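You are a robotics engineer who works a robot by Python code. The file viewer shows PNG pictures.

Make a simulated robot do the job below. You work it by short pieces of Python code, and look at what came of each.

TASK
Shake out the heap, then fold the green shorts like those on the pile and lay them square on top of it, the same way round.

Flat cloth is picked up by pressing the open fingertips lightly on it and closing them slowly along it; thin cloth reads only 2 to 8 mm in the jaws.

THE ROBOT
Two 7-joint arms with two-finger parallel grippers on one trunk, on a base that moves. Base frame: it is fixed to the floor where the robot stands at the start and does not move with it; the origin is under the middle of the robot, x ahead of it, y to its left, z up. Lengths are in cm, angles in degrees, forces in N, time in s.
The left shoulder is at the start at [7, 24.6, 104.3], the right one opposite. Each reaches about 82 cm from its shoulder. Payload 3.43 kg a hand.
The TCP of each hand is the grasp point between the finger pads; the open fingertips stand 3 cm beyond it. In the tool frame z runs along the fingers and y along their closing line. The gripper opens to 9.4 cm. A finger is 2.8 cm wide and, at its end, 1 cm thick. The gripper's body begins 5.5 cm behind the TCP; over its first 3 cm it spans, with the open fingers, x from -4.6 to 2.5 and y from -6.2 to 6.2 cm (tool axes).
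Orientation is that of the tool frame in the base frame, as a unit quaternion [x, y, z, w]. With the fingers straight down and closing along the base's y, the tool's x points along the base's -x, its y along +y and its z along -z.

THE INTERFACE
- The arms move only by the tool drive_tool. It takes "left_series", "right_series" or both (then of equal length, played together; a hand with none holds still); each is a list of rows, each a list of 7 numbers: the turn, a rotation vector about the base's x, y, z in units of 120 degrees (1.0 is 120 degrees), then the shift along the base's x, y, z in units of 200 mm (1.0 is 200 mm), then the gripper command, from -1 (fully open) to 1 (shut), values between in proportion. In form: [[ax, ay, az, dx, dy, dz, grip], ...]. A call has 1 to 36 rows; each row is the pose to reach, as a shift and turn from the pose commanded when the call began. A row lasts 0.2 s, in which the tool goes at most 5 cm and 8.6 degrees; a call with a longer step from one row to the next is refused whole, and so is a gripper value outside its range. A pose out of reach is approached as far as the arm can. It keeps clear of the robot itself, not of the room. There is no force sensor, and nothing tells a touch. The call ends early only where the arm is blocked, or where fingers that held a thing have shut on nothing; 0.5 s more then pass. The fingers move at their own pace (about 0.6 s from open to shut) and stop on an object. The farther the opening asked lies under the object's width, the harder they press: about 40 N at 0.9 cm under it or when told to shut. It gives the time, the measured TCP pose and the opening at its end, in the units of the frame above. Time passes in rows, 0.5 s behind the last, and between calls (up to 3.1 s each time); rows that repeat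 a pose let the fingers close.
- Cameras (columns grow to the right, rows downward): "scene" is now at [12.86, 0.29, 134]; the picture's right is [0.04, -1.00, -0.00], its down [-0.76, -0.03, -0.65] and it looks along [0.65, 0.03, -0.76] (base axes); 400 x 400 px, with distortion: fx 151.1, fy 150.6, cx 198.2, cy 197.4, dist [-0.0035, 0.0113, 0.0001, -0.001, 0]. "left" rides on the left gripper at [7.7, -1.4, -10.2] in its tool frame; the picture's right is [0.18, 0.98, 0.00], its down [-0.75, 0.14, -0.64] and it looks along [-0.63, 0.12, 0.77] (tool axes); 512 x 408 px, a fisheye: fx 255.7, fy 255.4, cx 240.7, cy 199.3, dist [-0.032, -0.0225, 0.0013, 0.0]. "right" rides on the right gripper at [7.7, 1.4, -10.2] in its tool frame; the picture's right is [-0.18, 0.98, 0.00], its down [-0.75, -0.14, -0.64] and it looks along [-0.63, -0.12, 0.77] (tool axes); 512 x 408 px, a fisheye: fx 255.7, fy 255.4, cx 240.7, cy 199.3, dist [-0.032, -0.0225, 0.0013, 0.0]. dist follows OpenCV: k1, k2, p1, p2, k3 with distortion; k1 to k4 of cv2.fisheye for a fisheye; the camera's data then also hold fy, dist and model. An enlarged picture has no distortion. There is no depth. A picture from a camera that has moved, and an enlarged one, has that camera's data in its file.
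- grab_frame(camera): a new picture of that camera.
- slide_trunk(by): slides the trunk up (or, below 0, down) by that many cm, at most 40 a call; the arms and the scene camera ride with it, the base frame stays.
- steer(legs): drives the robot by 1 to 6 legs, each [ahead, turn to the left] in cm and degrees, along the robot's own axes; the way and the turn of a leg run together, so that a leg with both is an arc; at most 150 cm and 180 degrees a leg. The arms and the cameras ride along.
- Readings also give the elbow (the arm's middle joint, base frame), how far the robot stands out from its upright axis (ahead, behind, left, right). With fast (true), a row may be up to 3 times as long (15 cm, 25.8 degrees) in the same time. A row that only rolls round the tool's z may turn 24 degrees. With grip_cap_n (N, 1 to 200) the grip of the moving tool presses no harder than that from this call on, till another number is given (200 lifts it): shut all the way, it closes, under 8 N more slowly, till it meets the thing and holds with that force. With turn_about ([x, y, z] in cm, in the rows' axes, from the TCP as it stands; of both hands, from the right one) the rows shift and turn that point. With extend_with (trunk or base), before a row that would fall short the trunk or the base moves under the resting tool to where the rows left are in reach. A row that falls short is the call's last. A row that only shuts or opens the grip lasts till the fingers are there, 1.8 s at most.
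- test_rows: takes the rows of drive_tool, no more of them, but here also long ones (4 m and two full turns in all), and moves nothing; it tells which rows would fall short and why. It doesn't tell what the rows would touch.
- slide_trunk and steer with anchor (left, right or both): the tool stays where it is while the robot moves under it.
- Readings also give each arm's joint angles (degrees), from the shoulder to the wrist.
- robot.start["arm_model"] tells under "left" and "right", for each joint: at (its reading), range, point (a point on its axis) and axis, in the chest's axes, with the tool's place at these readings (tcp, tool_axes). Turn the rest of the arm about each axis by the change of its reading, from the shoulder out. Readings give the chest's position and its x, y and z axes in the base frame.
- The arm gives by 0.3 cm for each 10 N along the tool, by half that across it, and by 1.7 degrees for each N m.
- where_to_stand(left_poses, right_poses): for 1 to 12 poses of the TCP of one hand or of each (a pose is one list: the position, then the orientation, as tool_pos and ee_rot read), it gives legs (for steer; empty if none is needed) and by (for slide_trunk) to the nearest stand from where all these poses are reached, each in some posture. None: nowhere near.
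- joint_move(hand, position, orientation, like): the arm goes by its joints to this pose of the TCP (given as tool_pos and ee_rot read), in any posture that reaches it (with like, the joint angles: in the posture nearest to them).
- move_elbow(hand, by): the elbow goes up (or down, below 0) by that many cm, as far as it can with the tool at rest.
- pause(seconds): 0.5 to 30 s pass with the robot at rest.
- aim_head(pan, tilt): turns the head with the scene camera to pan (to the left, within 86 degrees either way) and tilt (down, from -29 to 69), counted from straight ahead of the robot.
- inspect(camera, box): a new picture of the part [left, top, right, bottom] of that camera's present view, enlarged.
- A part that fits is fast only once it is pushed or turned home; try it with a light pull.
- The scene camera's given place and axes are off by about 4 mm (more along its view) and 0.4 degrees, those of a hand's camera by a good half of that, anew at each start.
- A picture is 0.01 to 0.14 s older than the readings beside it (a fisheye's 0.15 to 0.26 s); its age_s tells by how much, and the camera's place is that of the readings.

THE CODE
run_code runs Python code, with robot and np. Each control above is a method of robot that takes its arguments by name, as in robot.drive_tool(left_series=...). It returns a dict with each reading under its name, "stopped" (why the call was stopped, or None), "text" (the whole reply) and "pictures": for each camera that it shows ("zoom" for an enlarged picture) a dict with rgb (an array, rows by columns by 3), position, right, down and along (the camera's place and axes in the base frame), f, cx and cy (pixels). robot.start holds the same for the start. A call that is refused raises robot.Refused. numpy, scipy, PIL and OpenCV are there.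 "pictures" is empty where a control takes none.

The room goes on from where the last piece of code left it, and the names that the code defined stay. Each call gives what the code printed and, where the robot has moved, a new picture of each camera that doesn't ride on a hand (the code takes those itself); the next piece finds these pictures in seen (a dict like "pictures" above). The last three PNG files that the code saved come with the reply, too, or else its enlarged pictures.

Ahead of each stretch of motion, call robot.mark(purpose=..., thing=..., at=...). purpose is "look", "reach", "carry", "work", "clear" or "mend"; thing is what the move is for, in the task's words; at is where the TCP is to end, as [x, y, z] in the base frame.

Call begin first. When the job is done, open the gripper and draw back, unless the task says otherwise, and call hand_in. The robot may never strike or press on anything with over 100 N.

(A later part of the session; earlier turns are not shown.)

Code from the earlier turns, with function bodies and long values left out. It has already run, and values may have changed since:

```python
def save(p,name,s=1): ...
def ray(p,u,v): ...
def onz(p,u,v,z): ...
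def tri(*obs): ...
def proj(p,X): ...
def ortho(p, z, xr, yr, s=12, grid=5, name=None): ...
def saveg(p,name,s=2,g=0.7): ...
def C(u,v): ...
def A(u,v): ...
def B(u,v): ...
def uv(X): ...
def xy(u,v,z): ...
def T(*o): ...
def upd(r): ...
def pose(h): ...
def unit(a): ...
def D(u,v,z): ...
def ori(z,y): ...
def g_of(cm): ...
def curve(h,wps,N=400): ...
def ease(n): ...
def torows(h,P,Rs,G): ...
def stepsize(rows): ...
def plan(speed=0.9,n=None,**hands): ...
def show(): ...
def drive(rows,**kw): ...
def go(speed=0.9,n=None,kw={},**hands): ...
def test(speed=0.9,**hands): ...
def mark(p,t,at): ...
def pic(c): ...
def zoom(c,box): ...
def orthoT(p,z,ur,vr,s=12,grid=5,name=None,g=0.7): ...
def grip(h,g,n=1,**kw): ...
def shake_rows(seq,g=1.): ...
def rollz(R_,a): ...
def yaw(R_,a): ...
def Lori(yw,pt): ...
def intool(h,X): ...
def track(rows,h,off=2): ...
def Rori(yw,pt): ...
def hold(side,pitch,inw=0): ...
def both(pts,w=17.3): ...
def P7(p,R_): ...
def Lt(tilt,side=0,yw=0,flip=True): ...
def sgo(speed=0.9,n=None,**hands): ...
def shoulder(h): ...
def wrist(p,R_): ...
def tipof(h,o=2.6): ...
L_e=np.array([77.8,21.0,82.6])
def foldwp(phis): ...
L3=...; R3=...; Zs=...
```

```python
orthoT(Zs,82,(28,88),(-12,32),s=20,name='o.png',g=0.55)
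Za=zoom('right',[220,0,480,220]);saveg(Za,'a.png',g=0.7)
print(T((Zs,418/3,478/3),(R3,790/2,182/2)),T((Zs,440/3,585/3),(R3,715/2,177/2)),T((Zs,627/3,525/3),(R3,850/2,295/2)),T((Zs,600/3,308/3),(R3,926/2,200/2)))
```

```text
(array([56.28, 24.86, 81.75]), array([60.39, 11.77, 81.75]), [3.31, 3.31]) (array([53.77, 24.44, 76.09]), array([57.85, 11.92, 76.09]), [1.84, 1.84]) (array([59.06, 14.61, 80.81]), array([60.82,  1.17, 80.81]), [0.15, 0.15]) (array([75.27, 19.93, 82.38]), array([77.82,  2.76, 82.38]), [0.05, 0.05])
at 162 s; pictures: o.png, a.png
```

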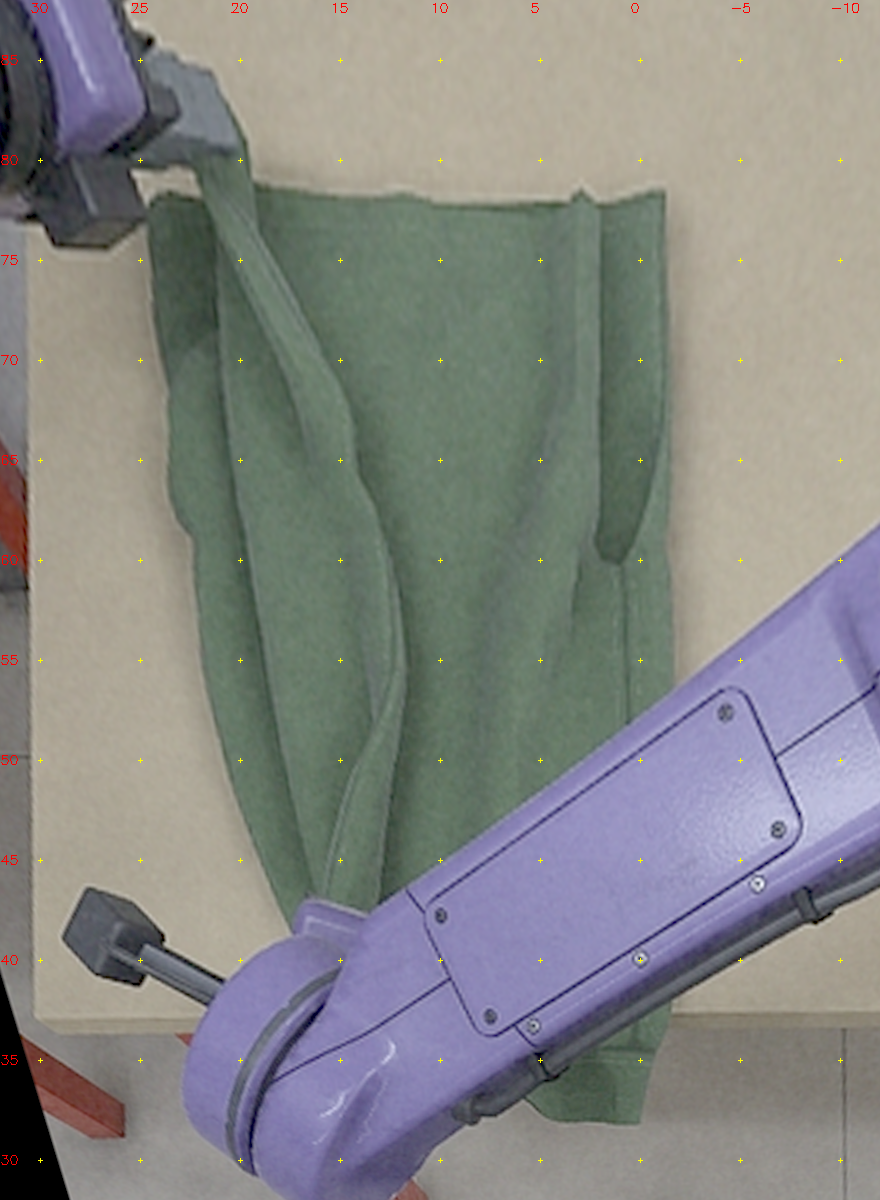

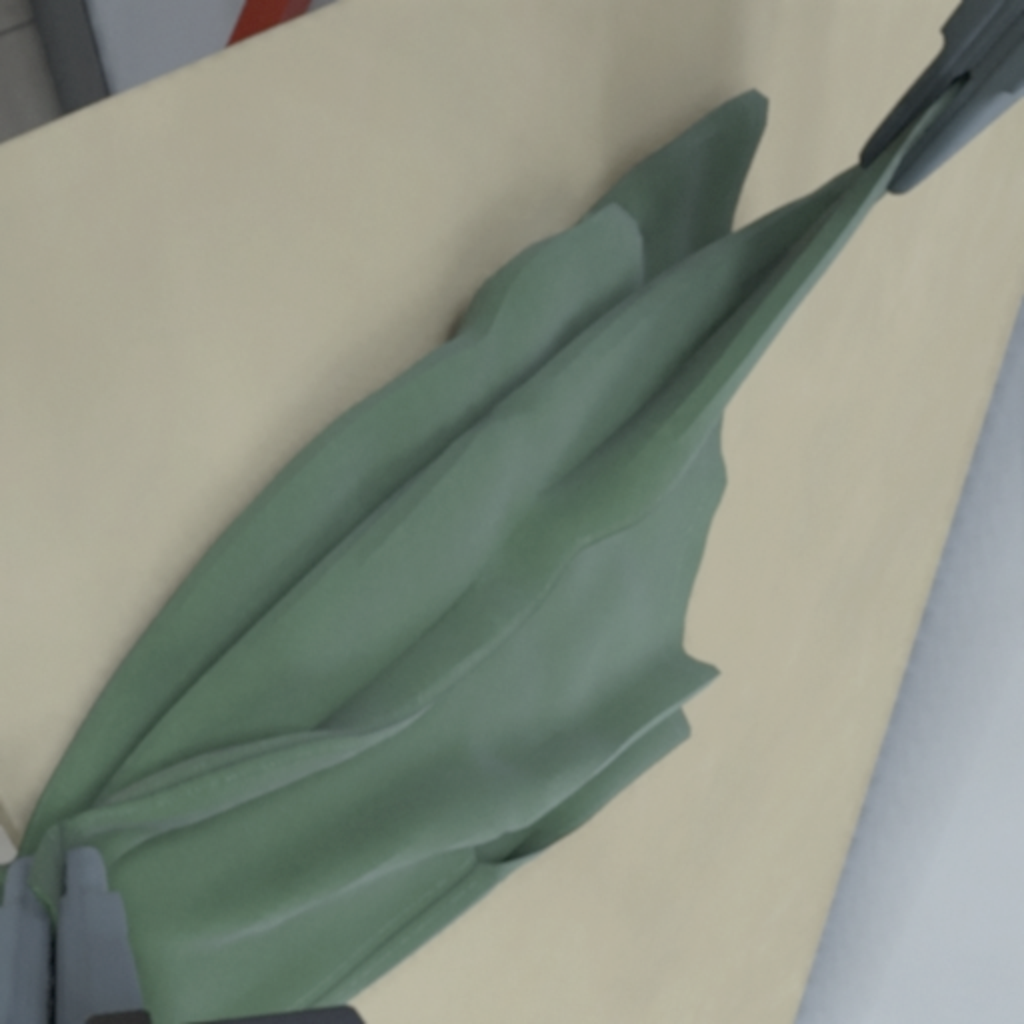

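```python
w=foldwp([180]);RLe=w['left'][0][1];RRe=w['right'][0][1]
mv=dict(left=[(xy(77.3,22.3,82.8)-2.6*RLe.as_matrix()[:,2],RLe,1)],right=[(xy(36.8,14.1,82.0)-2.6*RRe.as_matrix()[:,2],RRe,1)])
if sgo(speed=0.4,**mv):
    mark('clear','green shorts: folded leg on leg',pose('right')[0])
    pl,Rl=pose('left');pr,Rr=pose('right');zl=Rl.as_matrix()[:,2];zr=Rr.as_matrix()[:,2]
    go(n=2,left=[(pl+xy(0,0,0.4),Rl,g_of(2.6))],right=[(pr,Rr,g_of(3.2))])
    mv=dict(left=[(pl-zl*5+xy(0,0,1),Rl,g_of(4)),(xy(66,27,96),Lt(30,15,10),g_of(5))],right=[(pr-zr*5,Rr,g_of(4)),(xy(33,0,97),rollz(hold('right',68,15),-110),g_of(5)),(xy(32,-12,97),rollz(hold('right',65,20),-40),g_of(5))])
    sgo(**mv);show()
    L3=pic('left');R3=pic('right');saveg(L3,'l.png',g=0.55);saveg(R3,'r.png')
    Zs=zoom('scene',[120,160,240,280]);orthoT(Zs,81.5,(28,88),(-12,32),s=20,name='o.png',g=0.55)
```

```text
NOT RUN: right hand would fall short: row 12, 13, 14, 15, 16, 17, 18, 19, 20 (row 12: joint 4 at its end (1 is at the shoulder); short by 0.5 cm and 2.0 degrees; the last pose is in reach with the trunk moved by -20.0 cm; with extend_with the robot looks for a place from which the rows are in reach)
left uvz [75.8  23.4  84.96] z [ 0.59 -0.43 -0.68] y [-0.   -0.85  0.53] open 2.59 elbow [ 34.74  40.51 110.6 ] q [80.6, 42.5, 74.3, 60.6, -51.9, -27.4, -160.4]
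right uvz [35.63 13.65 84.24] z [ 0.46  0.18 -0.87] y [ 0.88 -0.17  0.44] open 3.18 elbow [ 35.58 -17.62 117.2 ] q [96.9, -12.4, 63.0, 106.1, -101.8, -78.0, -112.4]
t 164.5 base [1.86, 0.9, 8.7] chest [1.94, 1.0, 115.15] stopped None
at 165 s; pictures: scene, l.png, r.png, o.png
```

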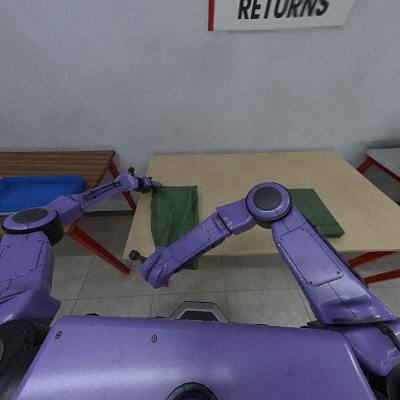

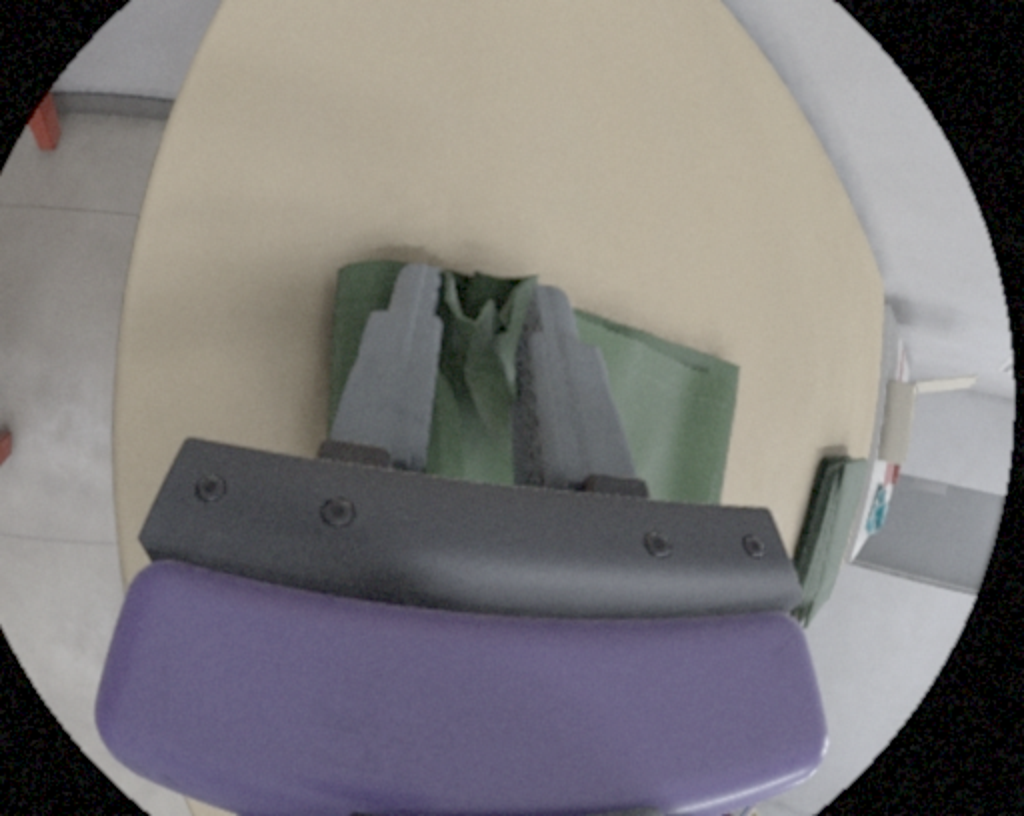

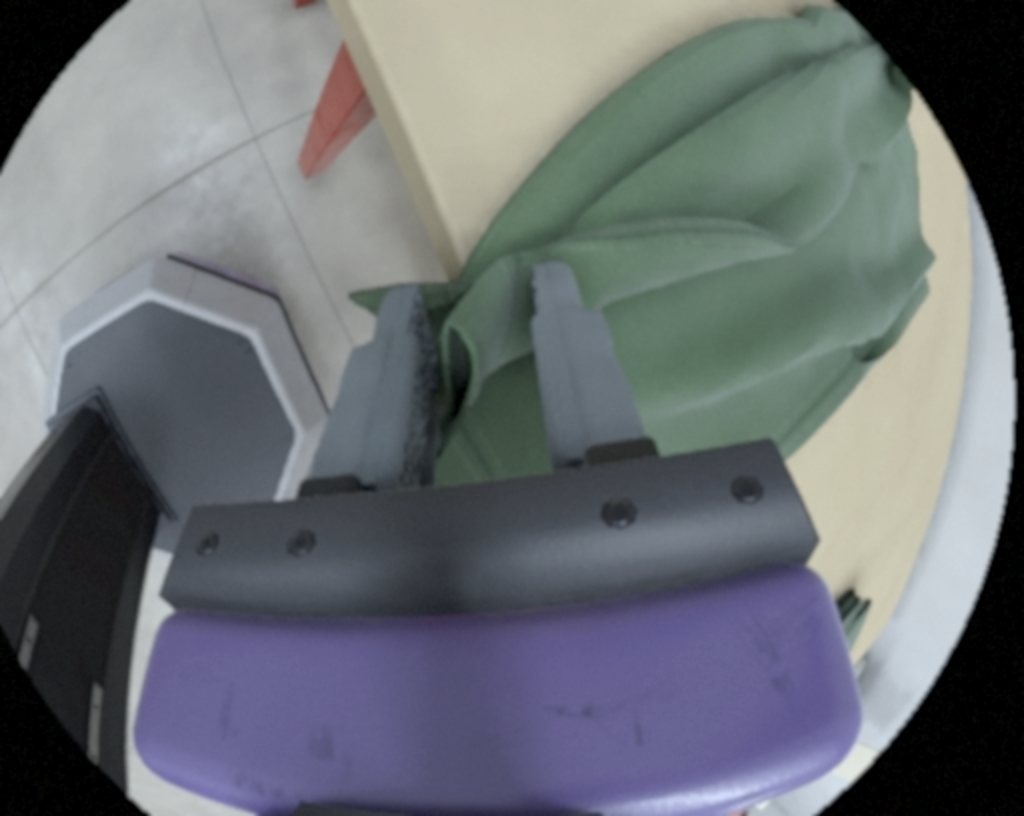

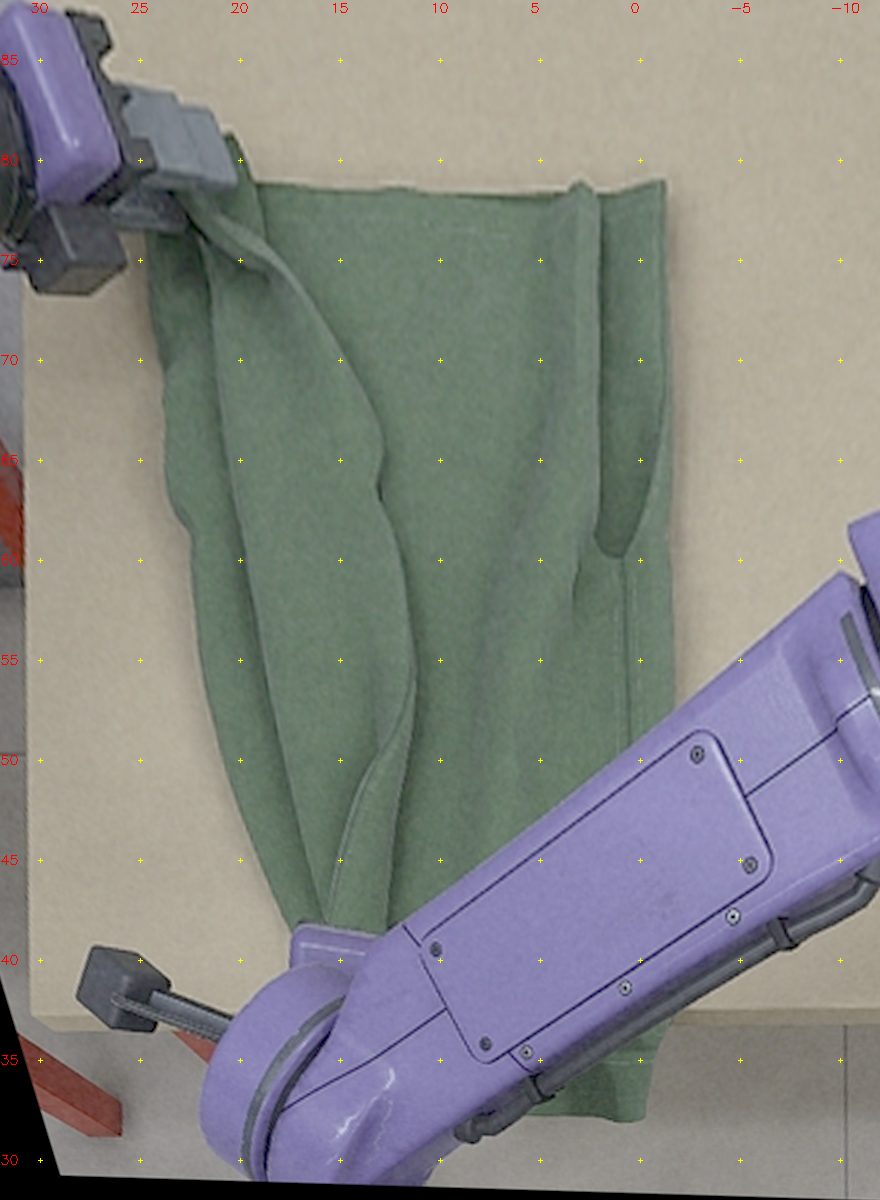

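```python
pl,Rl=pose('left');pr,Rr=pose('right');zl=Rl.as_matrix()[:,2];zr=Rr.as_matrix()[:,2]
mv=dict(left=[(pl-zl*5+xy(0,0,1),Rl,g_of(4)),(xy(62,20,97),Lt(15,10,0),g_of(5))],right=[(pr-zr*5,Rr,g_of(4)),(xy(35,3,94),rollz(hold('right',70,12),-120),g_of(5)),(xy(37,-9,95),rollz(hold('right',72,12),-50),g_of(5))])
if sgo(**mv):
    show()
    L3=pic('left');R3=pic('right');saveg(L3,'l.png',g=0.55);saveg(R3,'r.png')
    Zs=zoom('scene',[120,160,240,280]);orthoT(Zs,81.5,(28,88),(-12,32),s=20,name='o.png',g=0.55)
```

```text
left uvz [61.97 19.99 97.01] z [ 0.25 -0.16 -0.95] y [ 0.   -0.99  0.17] open 4.9 elbow [ 31.62  43.48 122.8 ] q [115.7, 49.2, 56.4, 95.9, -59.7, -68.1, -114.6]
right uvz [36.98 -9.01 94.96] z [ 0.3   0.21 -0.93] y [-0.57 -0.75 -0.35] open 4.9 elbow [ 26.97 -45.1  121.4 ] q [109.2, 46.7, 67.4, 141.1, -86.3, -73.8, -26.7]
t 169.0 base [1.86, 0.9, 8.7] chest [1.96, 1.01, 115.29] stopped None
at 169 s; pictures: scene, l.png, r.png, o.png
```

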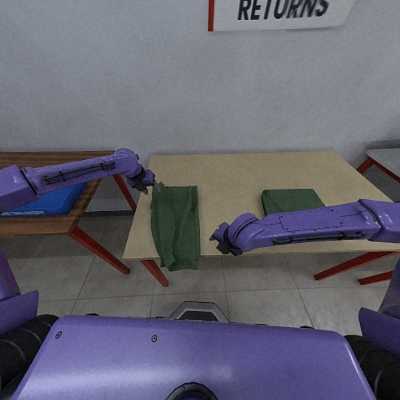

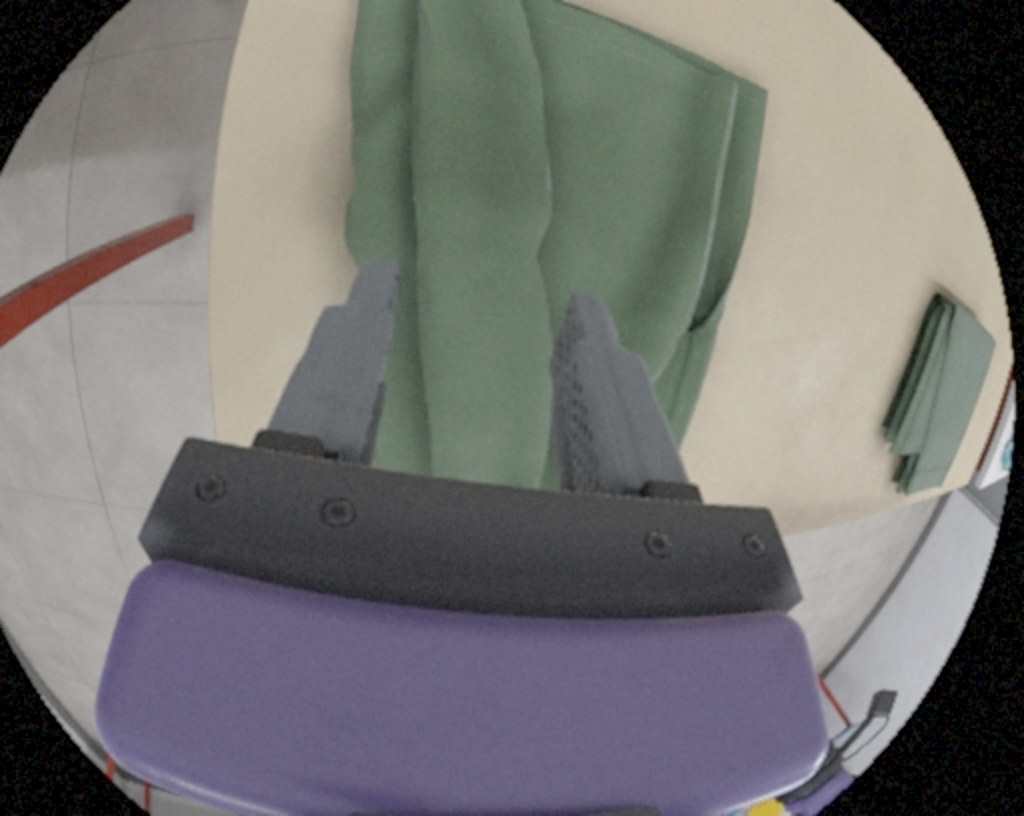

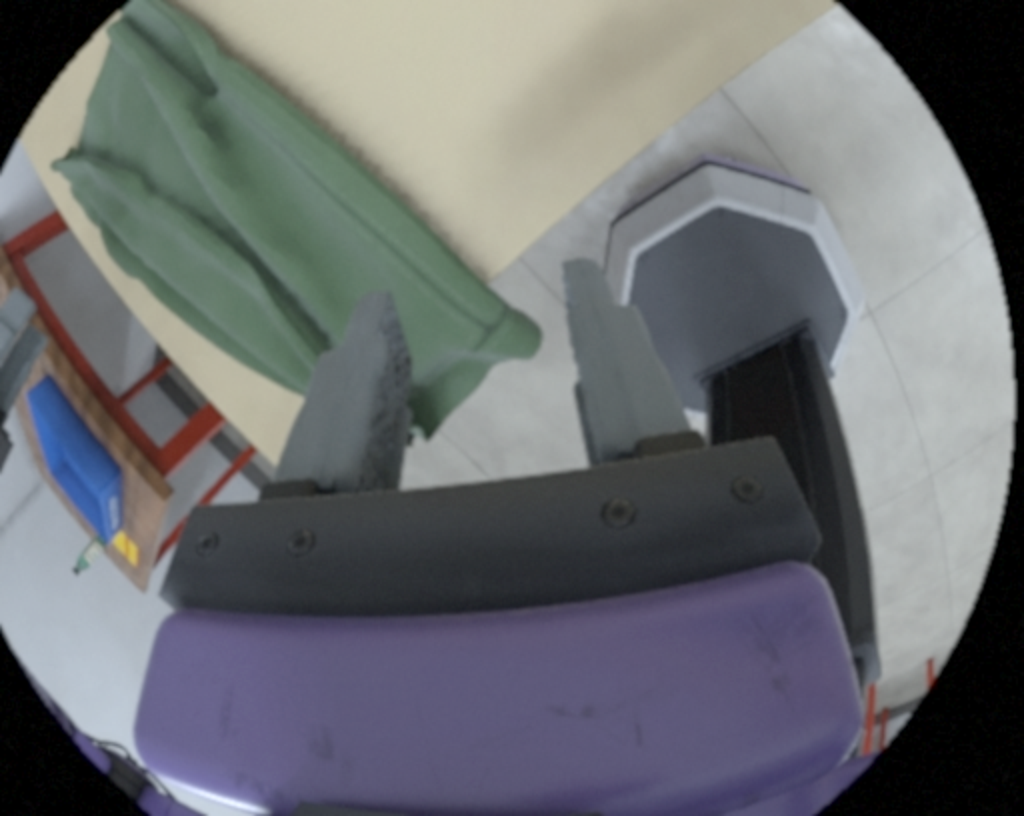

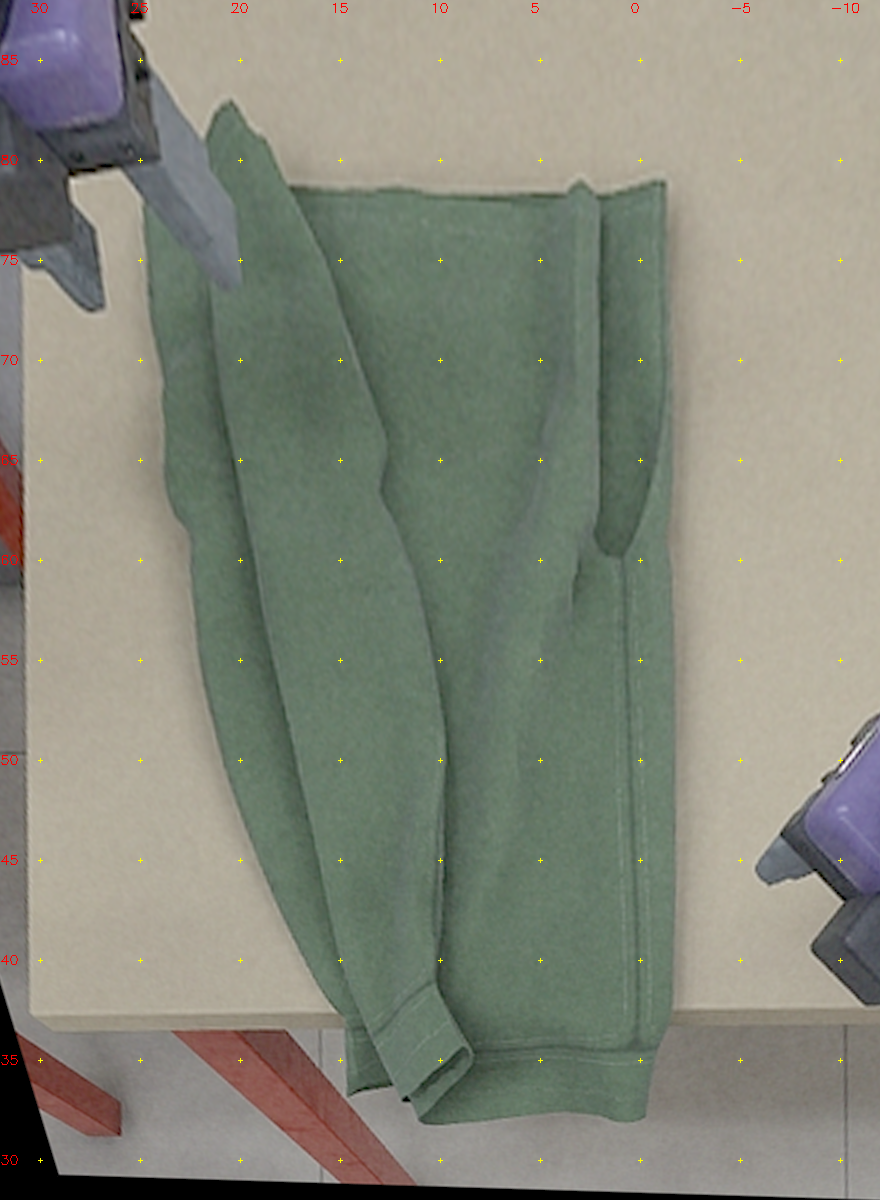

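```python
Za=zoom('right',[40,50,220,230]);saveg(Za,'a.png',g=0.7)
Zb=zoom('scene',[142,205,209,272]);saveg(Zb,'b.png',s=3,g=0.55)
print('notch',T((L3,540/2,262/2),(Zs,*proj(Zs,xy(63.4,13.0,81.5))[0])))
print('crotch',T((L3,690/2,330/2),(R3,212/2,93/2),(Zs,*proj(Zs,xy(60.2,1.1,81.5))[0])))
print('junction',T((R3,486/2,330/2),(Zs,*proj(Zs,xy(35.6,0.1,81.5))[0])))
print('top hem corner',T((R3,52/2,165/2),(Zs,*proj(Zs,xy(82.9,20.5,81.5))[0])))
for u_,v_ in ((55,10.4),(50,9.8),(45,10.0),(40,10.3)):
    o,d=ray(Zs,*proj(Zs,xy(u_,v_,81.5))[0])
    print(u_,[(zz,(proj(Za,o+d*(zz-o[2])/d[2])[0]*2).round().tolist()) for zz in (82,83,84,85)])
```

```text
notch (array([58.46, 26.75, 81.85]), array([62.94, 13.13, 81.85]), [0.27, 0.27])
crotch (array([58.58, 14.46, 81.23]), array([60.33,  1.12, 81.23]), [0.25, 0.2, 0.06])
junction (array([34.97,  8.02, 80.52]), array([35.88,  0.08, 80.52]), [0.04, 0.04])
top hem corner (array([73.94, 37.08, 83.79]), array([80.32, 19.78, 83.79]), [0.1, 0.1])
55 [(82, [589.0, 560.0]), (83, [582.0, 577.0]), (84, [575.0, 595.0]), (85, [567.0, 614.0])]
50 [(82, [693.0, 644.0]), (83, [687.0, 661.0]), (84, [680.0, 679.0]), (85, [674.0, 699.0])]
45 [(82, [786.0, 735.0]), (83, [781.0, 752.0]), (84, [775.0, 771.0]), (85, [769.0, 790.0])]
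40 [(82, [872.0, 821.0]), (83, [868.0, 839.0]), (84, [863.0, 857.0]), (85, [858.0, 877.0])]
at 169 s; pictures: a.png, b.png
```

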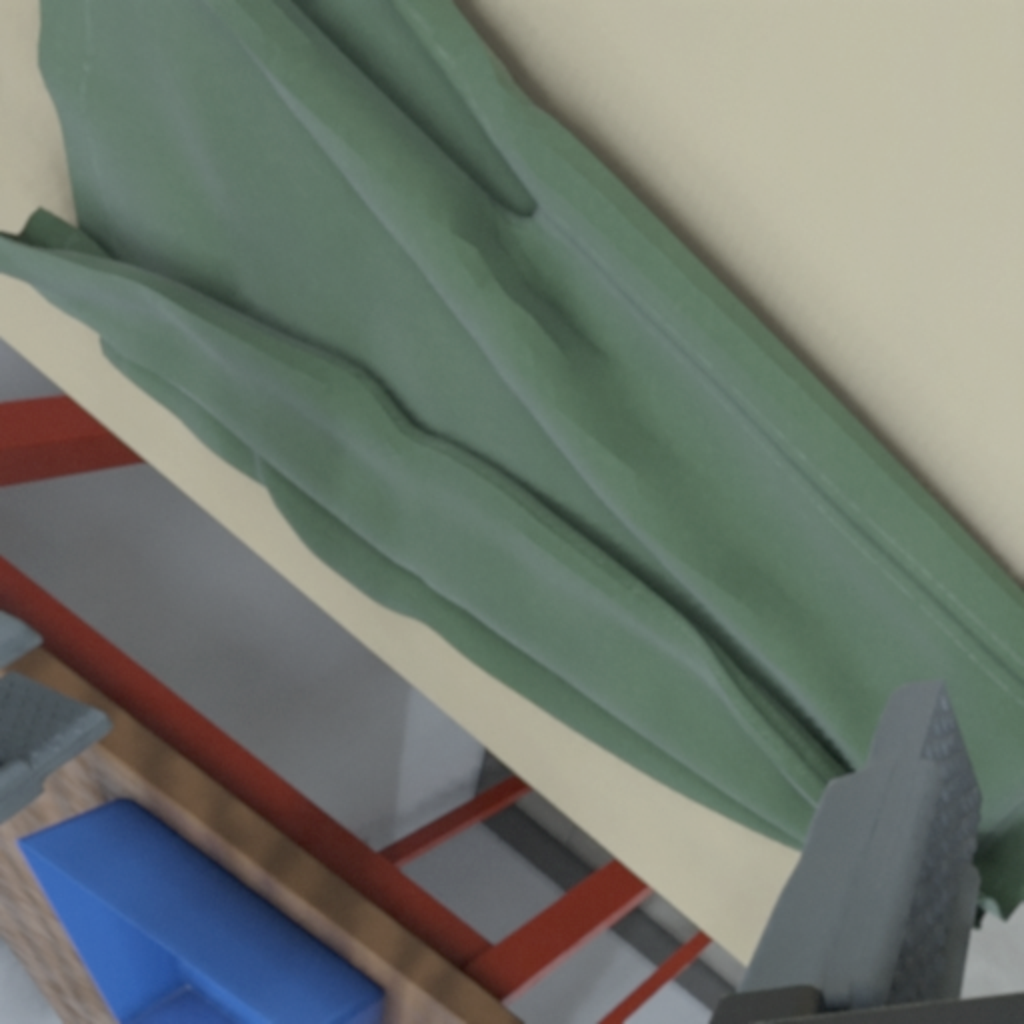

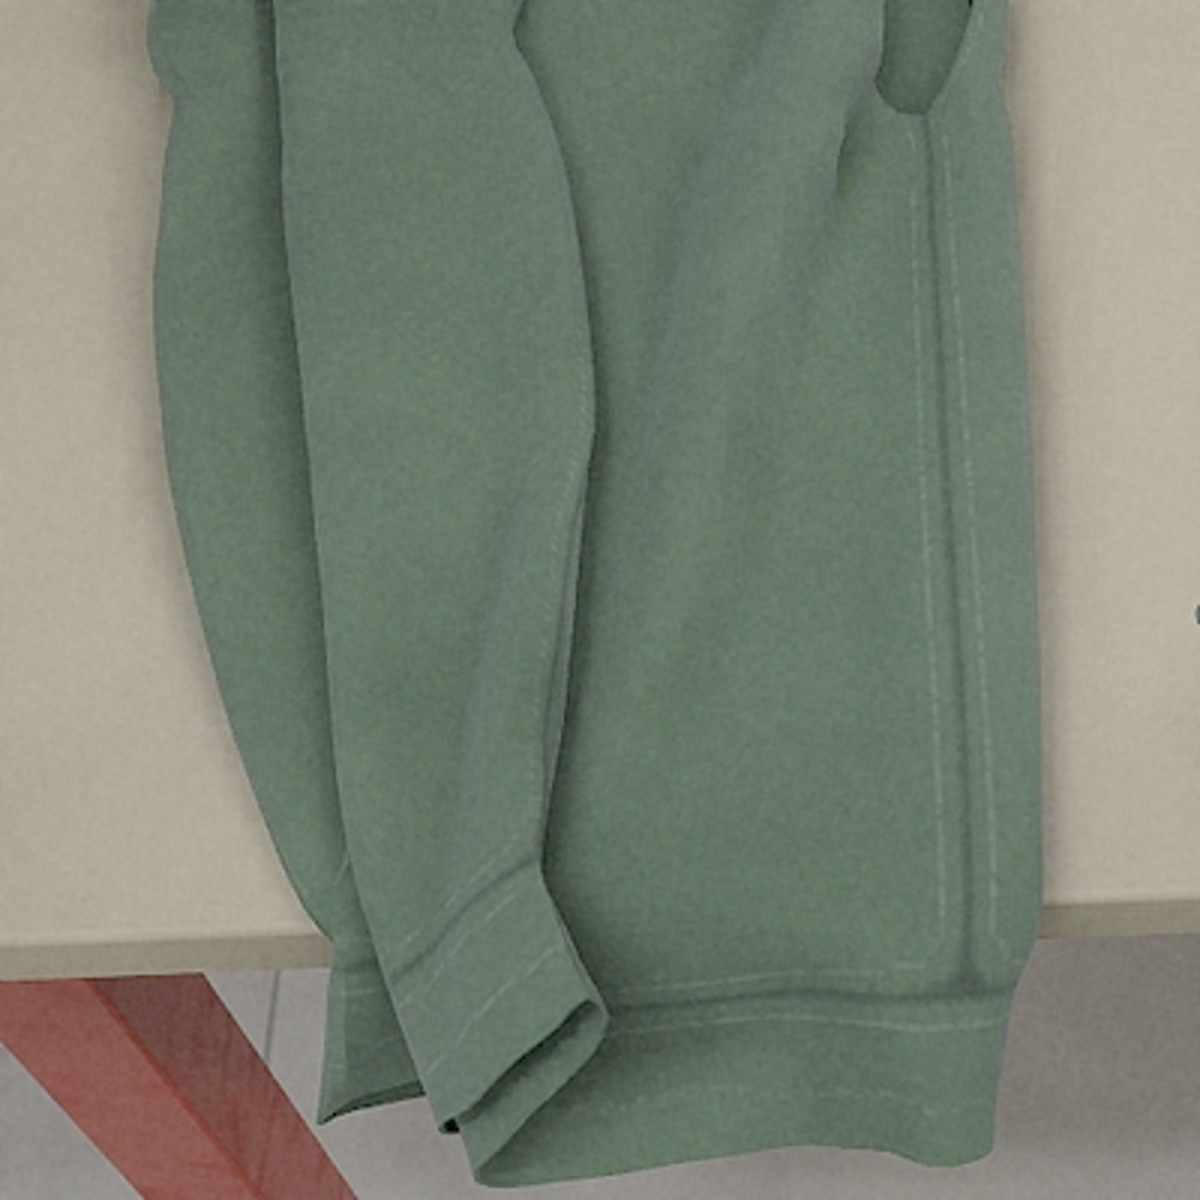

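```python
R_F=Lt(8,-8,5);M=R_F.as_matrix();print(uv(M.T))
op=4.6
tcp=xy(56.5,9.7,81.5)-3*M[:,2]-M[:,1]*op/2
print(uv(tcp))
mark('mend','green shorts: flap folded back',tcp)
if sgo(speed=0.6,left=[(tcp+xy(0,0,4.5),R_F,g_of(op)),(tcp,R_F,g_of(op))]):
    saveg(zoom('left',[160,60,340,240]),'a.png',g=0.55)
    go(n=6,left=[(tcp+xy(0,0.9,0.1),R_F,1)]);show()
    saveg(zoom('left',[160,60,340,240]),'b.png',g=0.55)
    saveg(zoom('right',[40,50,220,230]),'c.png',g=0.7)
```

```text
[[ 0.99  0.07  0.14]
 [ 0.09 -0.99 -0.14]
 [ 0.13  0.15 -0.98]]
[55.92 11.52 84.76]
left uvz [55.94 12.41 84.89] z [ 0.12  0.15 -0.98] y [ 0.09 -0.99 -0.14] open 0.22 elbow [ 37.88  33.13 121.7 ] q [107.6, 25.2, 47.9, 94.3, -65.6, -71.3, -87.8]
right uvz [36.96 -9.01 94.95] z [ 0.3   0.21 -0.93] y [-0.57 -0.75 -0.35] open 4.9 elbow [ 27.08 -45.12 121.5 ] q [109.1, 46.6, 67.3, 141.1, -86.6, -73.8, -26.5]
t 173.3 base [1.86, 0.9, 8.7] chest [1.96, 0.98, 115.37] stopped None
at 173 s; pictures: scene, a.png, b.png, c.png
```

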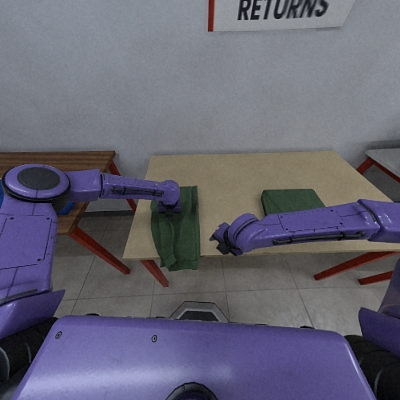

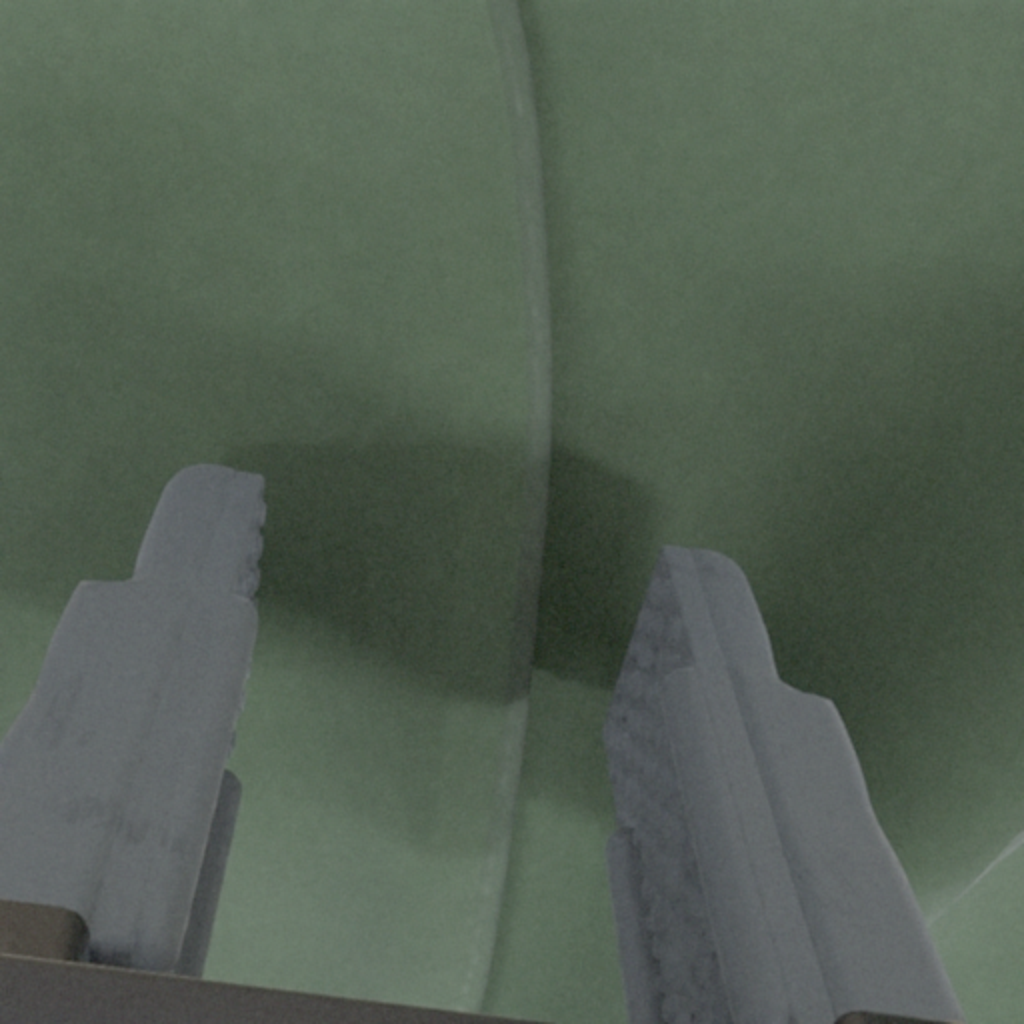

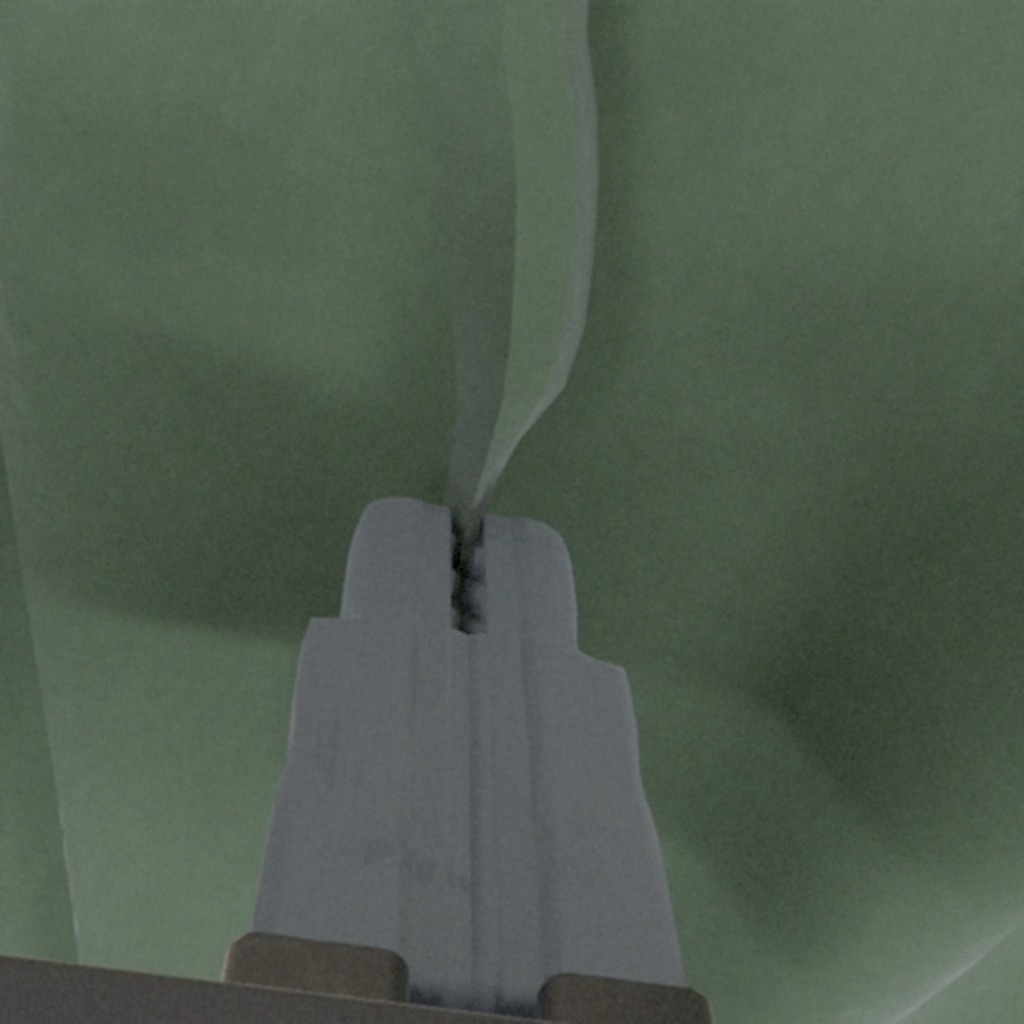

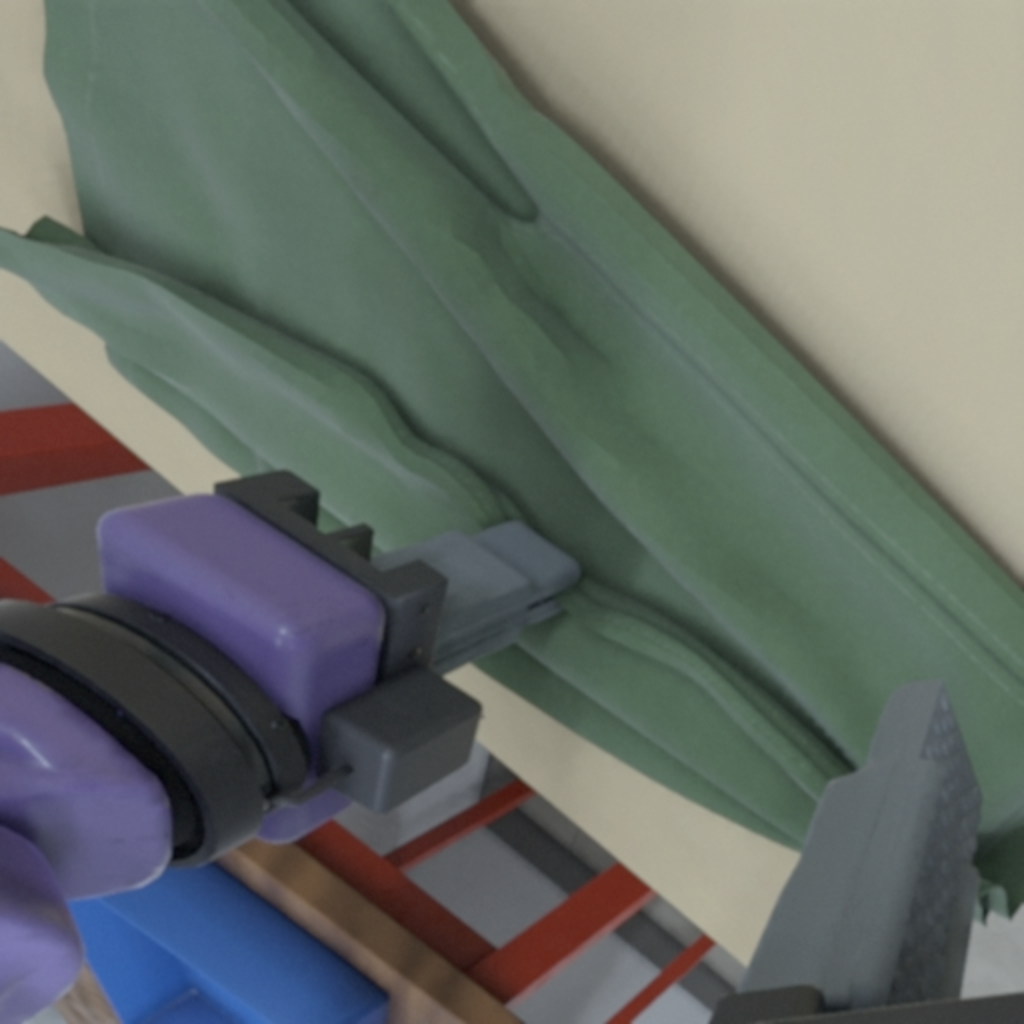

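```python
def tw(u_,v_,z_,R_,g=1): return (xy(u_,v_,z_)-2.8*R_.as_matrix()[:,2],R_,g)
mark('mend','green shorts: open the flap',xy(55.5,25.5,85.5))
if sgo(speed=0.55,left=[tw(56.2,14.5,86,Lt(8,0,5)),tw(55.8,19,88.3,Lt(8,15,5)),tw(55.3,23,86.5,Lt(8,30,5)),tw(55,24.5,83.3,Lt(8,40,5))]):
    show()
    saveg(pic('right'),'r.png')
    Zs=zoom('scene',[120,160,240,280]);orthoT(Zs,81.5,(28,88),(-12,32),s=20,name='o.png',g=0.55)
```

```text
left uvz [54.44 26.3  85.44] z [ 0.2  -0.62 -0.76] y [ 0.07 -0.76  0.64] open 0.22 elbow [ 23.43  50.77 114.9 ] q [95.8, 73.4, 57.9, 99.9, -38.3, -45.5, -157.5]
right uvz [36.95 -9.01 94.96] z [ 0.3   0.21 -0.93] y [-0.57 -0.75 -0.35] open 4.9 elbow [ 27.08 -45.12 121.5 ] q [109.2, 46.6, 67.4, 141.1, -86.6, -73.8, -26.5]
t 176.3 base [1.86, 0.9, 8.7] chest [1.94, 0.98, 115.35] stopped None
at 176 s; pictures: scene, r.png, o.png
```

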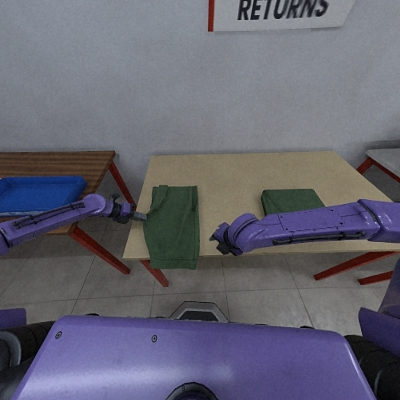

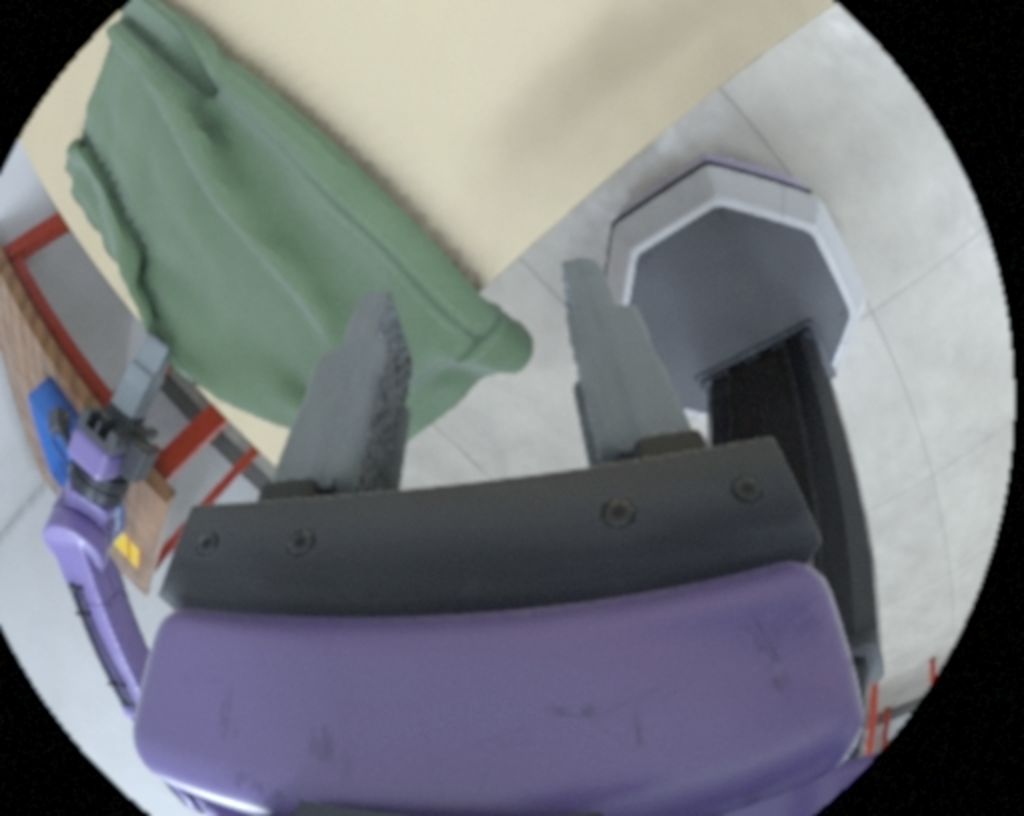

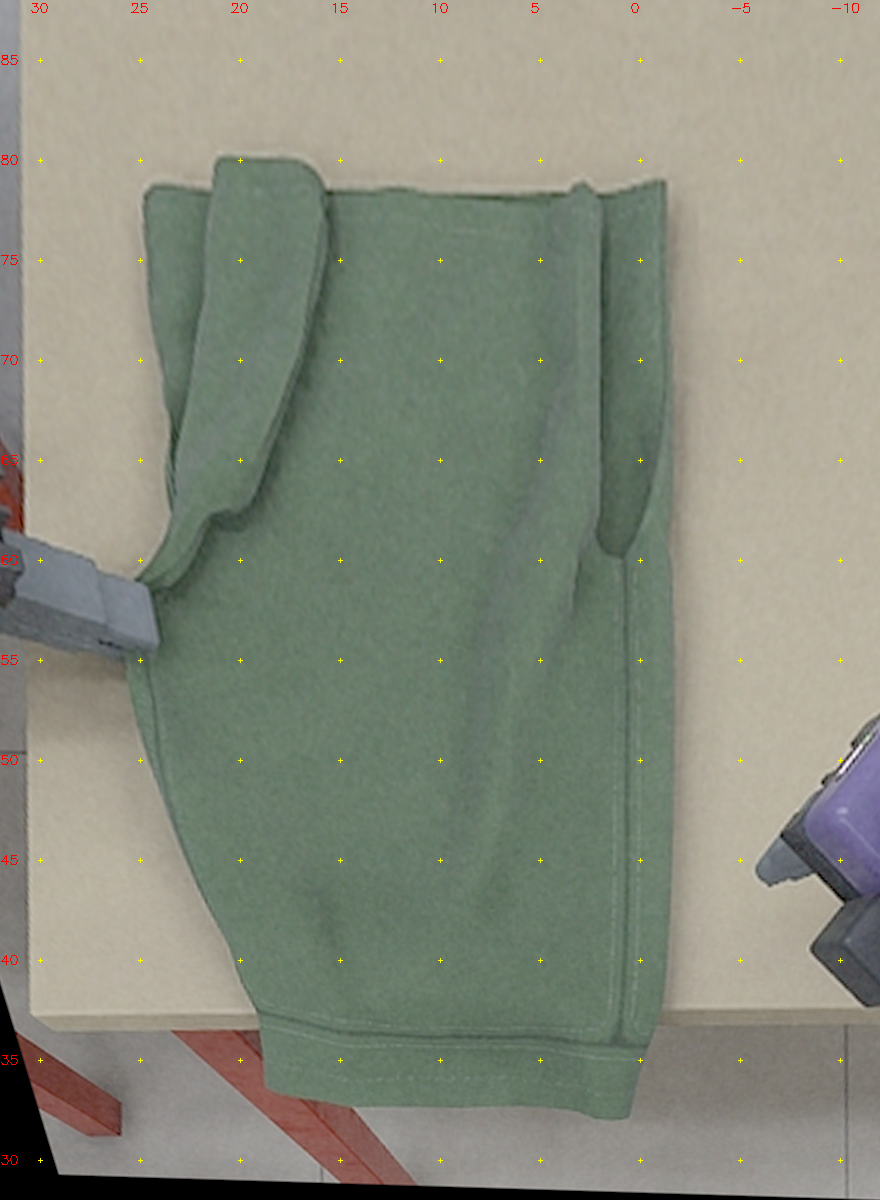

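```python
pl,Rl=pose('left');zl=Rl.as_matrix()[:,2]
mark('clear','green shorts: flap',pl-zl*5)
go(n=2,left=[(pl+xy(0,0.3,0.3),Rl,g_of(2.5))])
ok=sgo(left=[(pl-zl*4+xy(0,0,1),Rl,g_of(3)),(xy(48,24,93),Lt(25,15,50),g_of(4)),(xy(42,21,92),hold('left',60,12),g_of(4.5))],right=[(xy(41,-4,93),hold('right',66,14),g_of(6))])
if ok:
    mark('reach','green shorts: top waist corner',xy(32,21,92))
    upd(robot.steer(legs=[[-10,0]]));show()
    L3=pic('left');R3=pic('right');saveg(L3,'l.png',g=0.55);saveg(R3,'r.png')
    Zs=zoom('scene',[125,150,235,260]);orthoT(Zs,81,(28,88),(-12,32),s=20,name='o.png',g=0.55)
```

```text
NOT RUN: left hand would fall short: row 15, 16, 17 (row 15: joint 4 at its end (1 is at the shoulder); short by 0.9 cm and 5.0 degrees; the last pose is in reach with the trunk moved by 10.0 cm; with extend_with the robot looks for a place from which the rows are in reach)
at 177 s; pictures: scene
```

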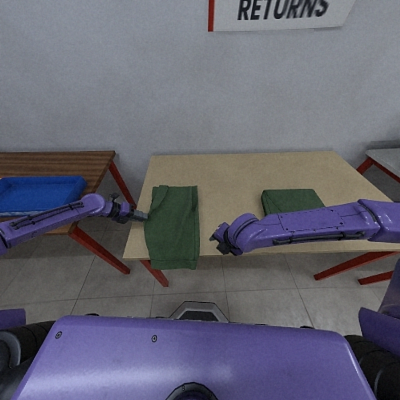

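```python
ok=sgo(left=[(pl-zl*4+xy(0,0,1),Rl,g_of(3)),(xy(49,24,92),Lt(25,15,50),g_of(4)),(xy(45.5,21,91),hold('left',64,12),g_of(4.5))],right=[(xy(42,-4,92),hold('right',66,14),g_of(6))])
if ok:
    mark('reach','green shorts: top waist corner',xy(33.5,21,91))
    upd(robot.steer(legs=[[-12,0]]));show()
    L3=pic('left');R3=pic('right');saveg(L3,'l.png',g=0.55);saveg(R3,'r.png')
    Zs=zoom('scene',[125,150,235,260]);orthoT(Zs,81,(28,88),(-12,32),s=20,name='o.png',g=0.55)
```

```text
left uvz [33.33 21.84 90.99] z [ 0.43 -0.21 -0.88] y [ 0.9  -0.    0.44] open 4.42 elbow [  7.37  53.19 115.7 ] q [106.3, 81.5, 57.2, 139.1, -103.6, -65.0, -4.9]
right uvz [29.81 -3.18 92.  ] z [ 0.4   0.24 -0.89] y [-0.91 -0.   -0.41] open 6.1 elbow [ 19.2  -39.64 119.  ] q [100.9, 34.8, 68.4, 129.9, -100.6, -70.9, 27.4]
t 183.1 base [-10.41, -0.45, 8.8] chest [-10.14, -0.89, 115.3] stopped None
at 183 s; pictures: scene, l.png, r.png, o.png
```

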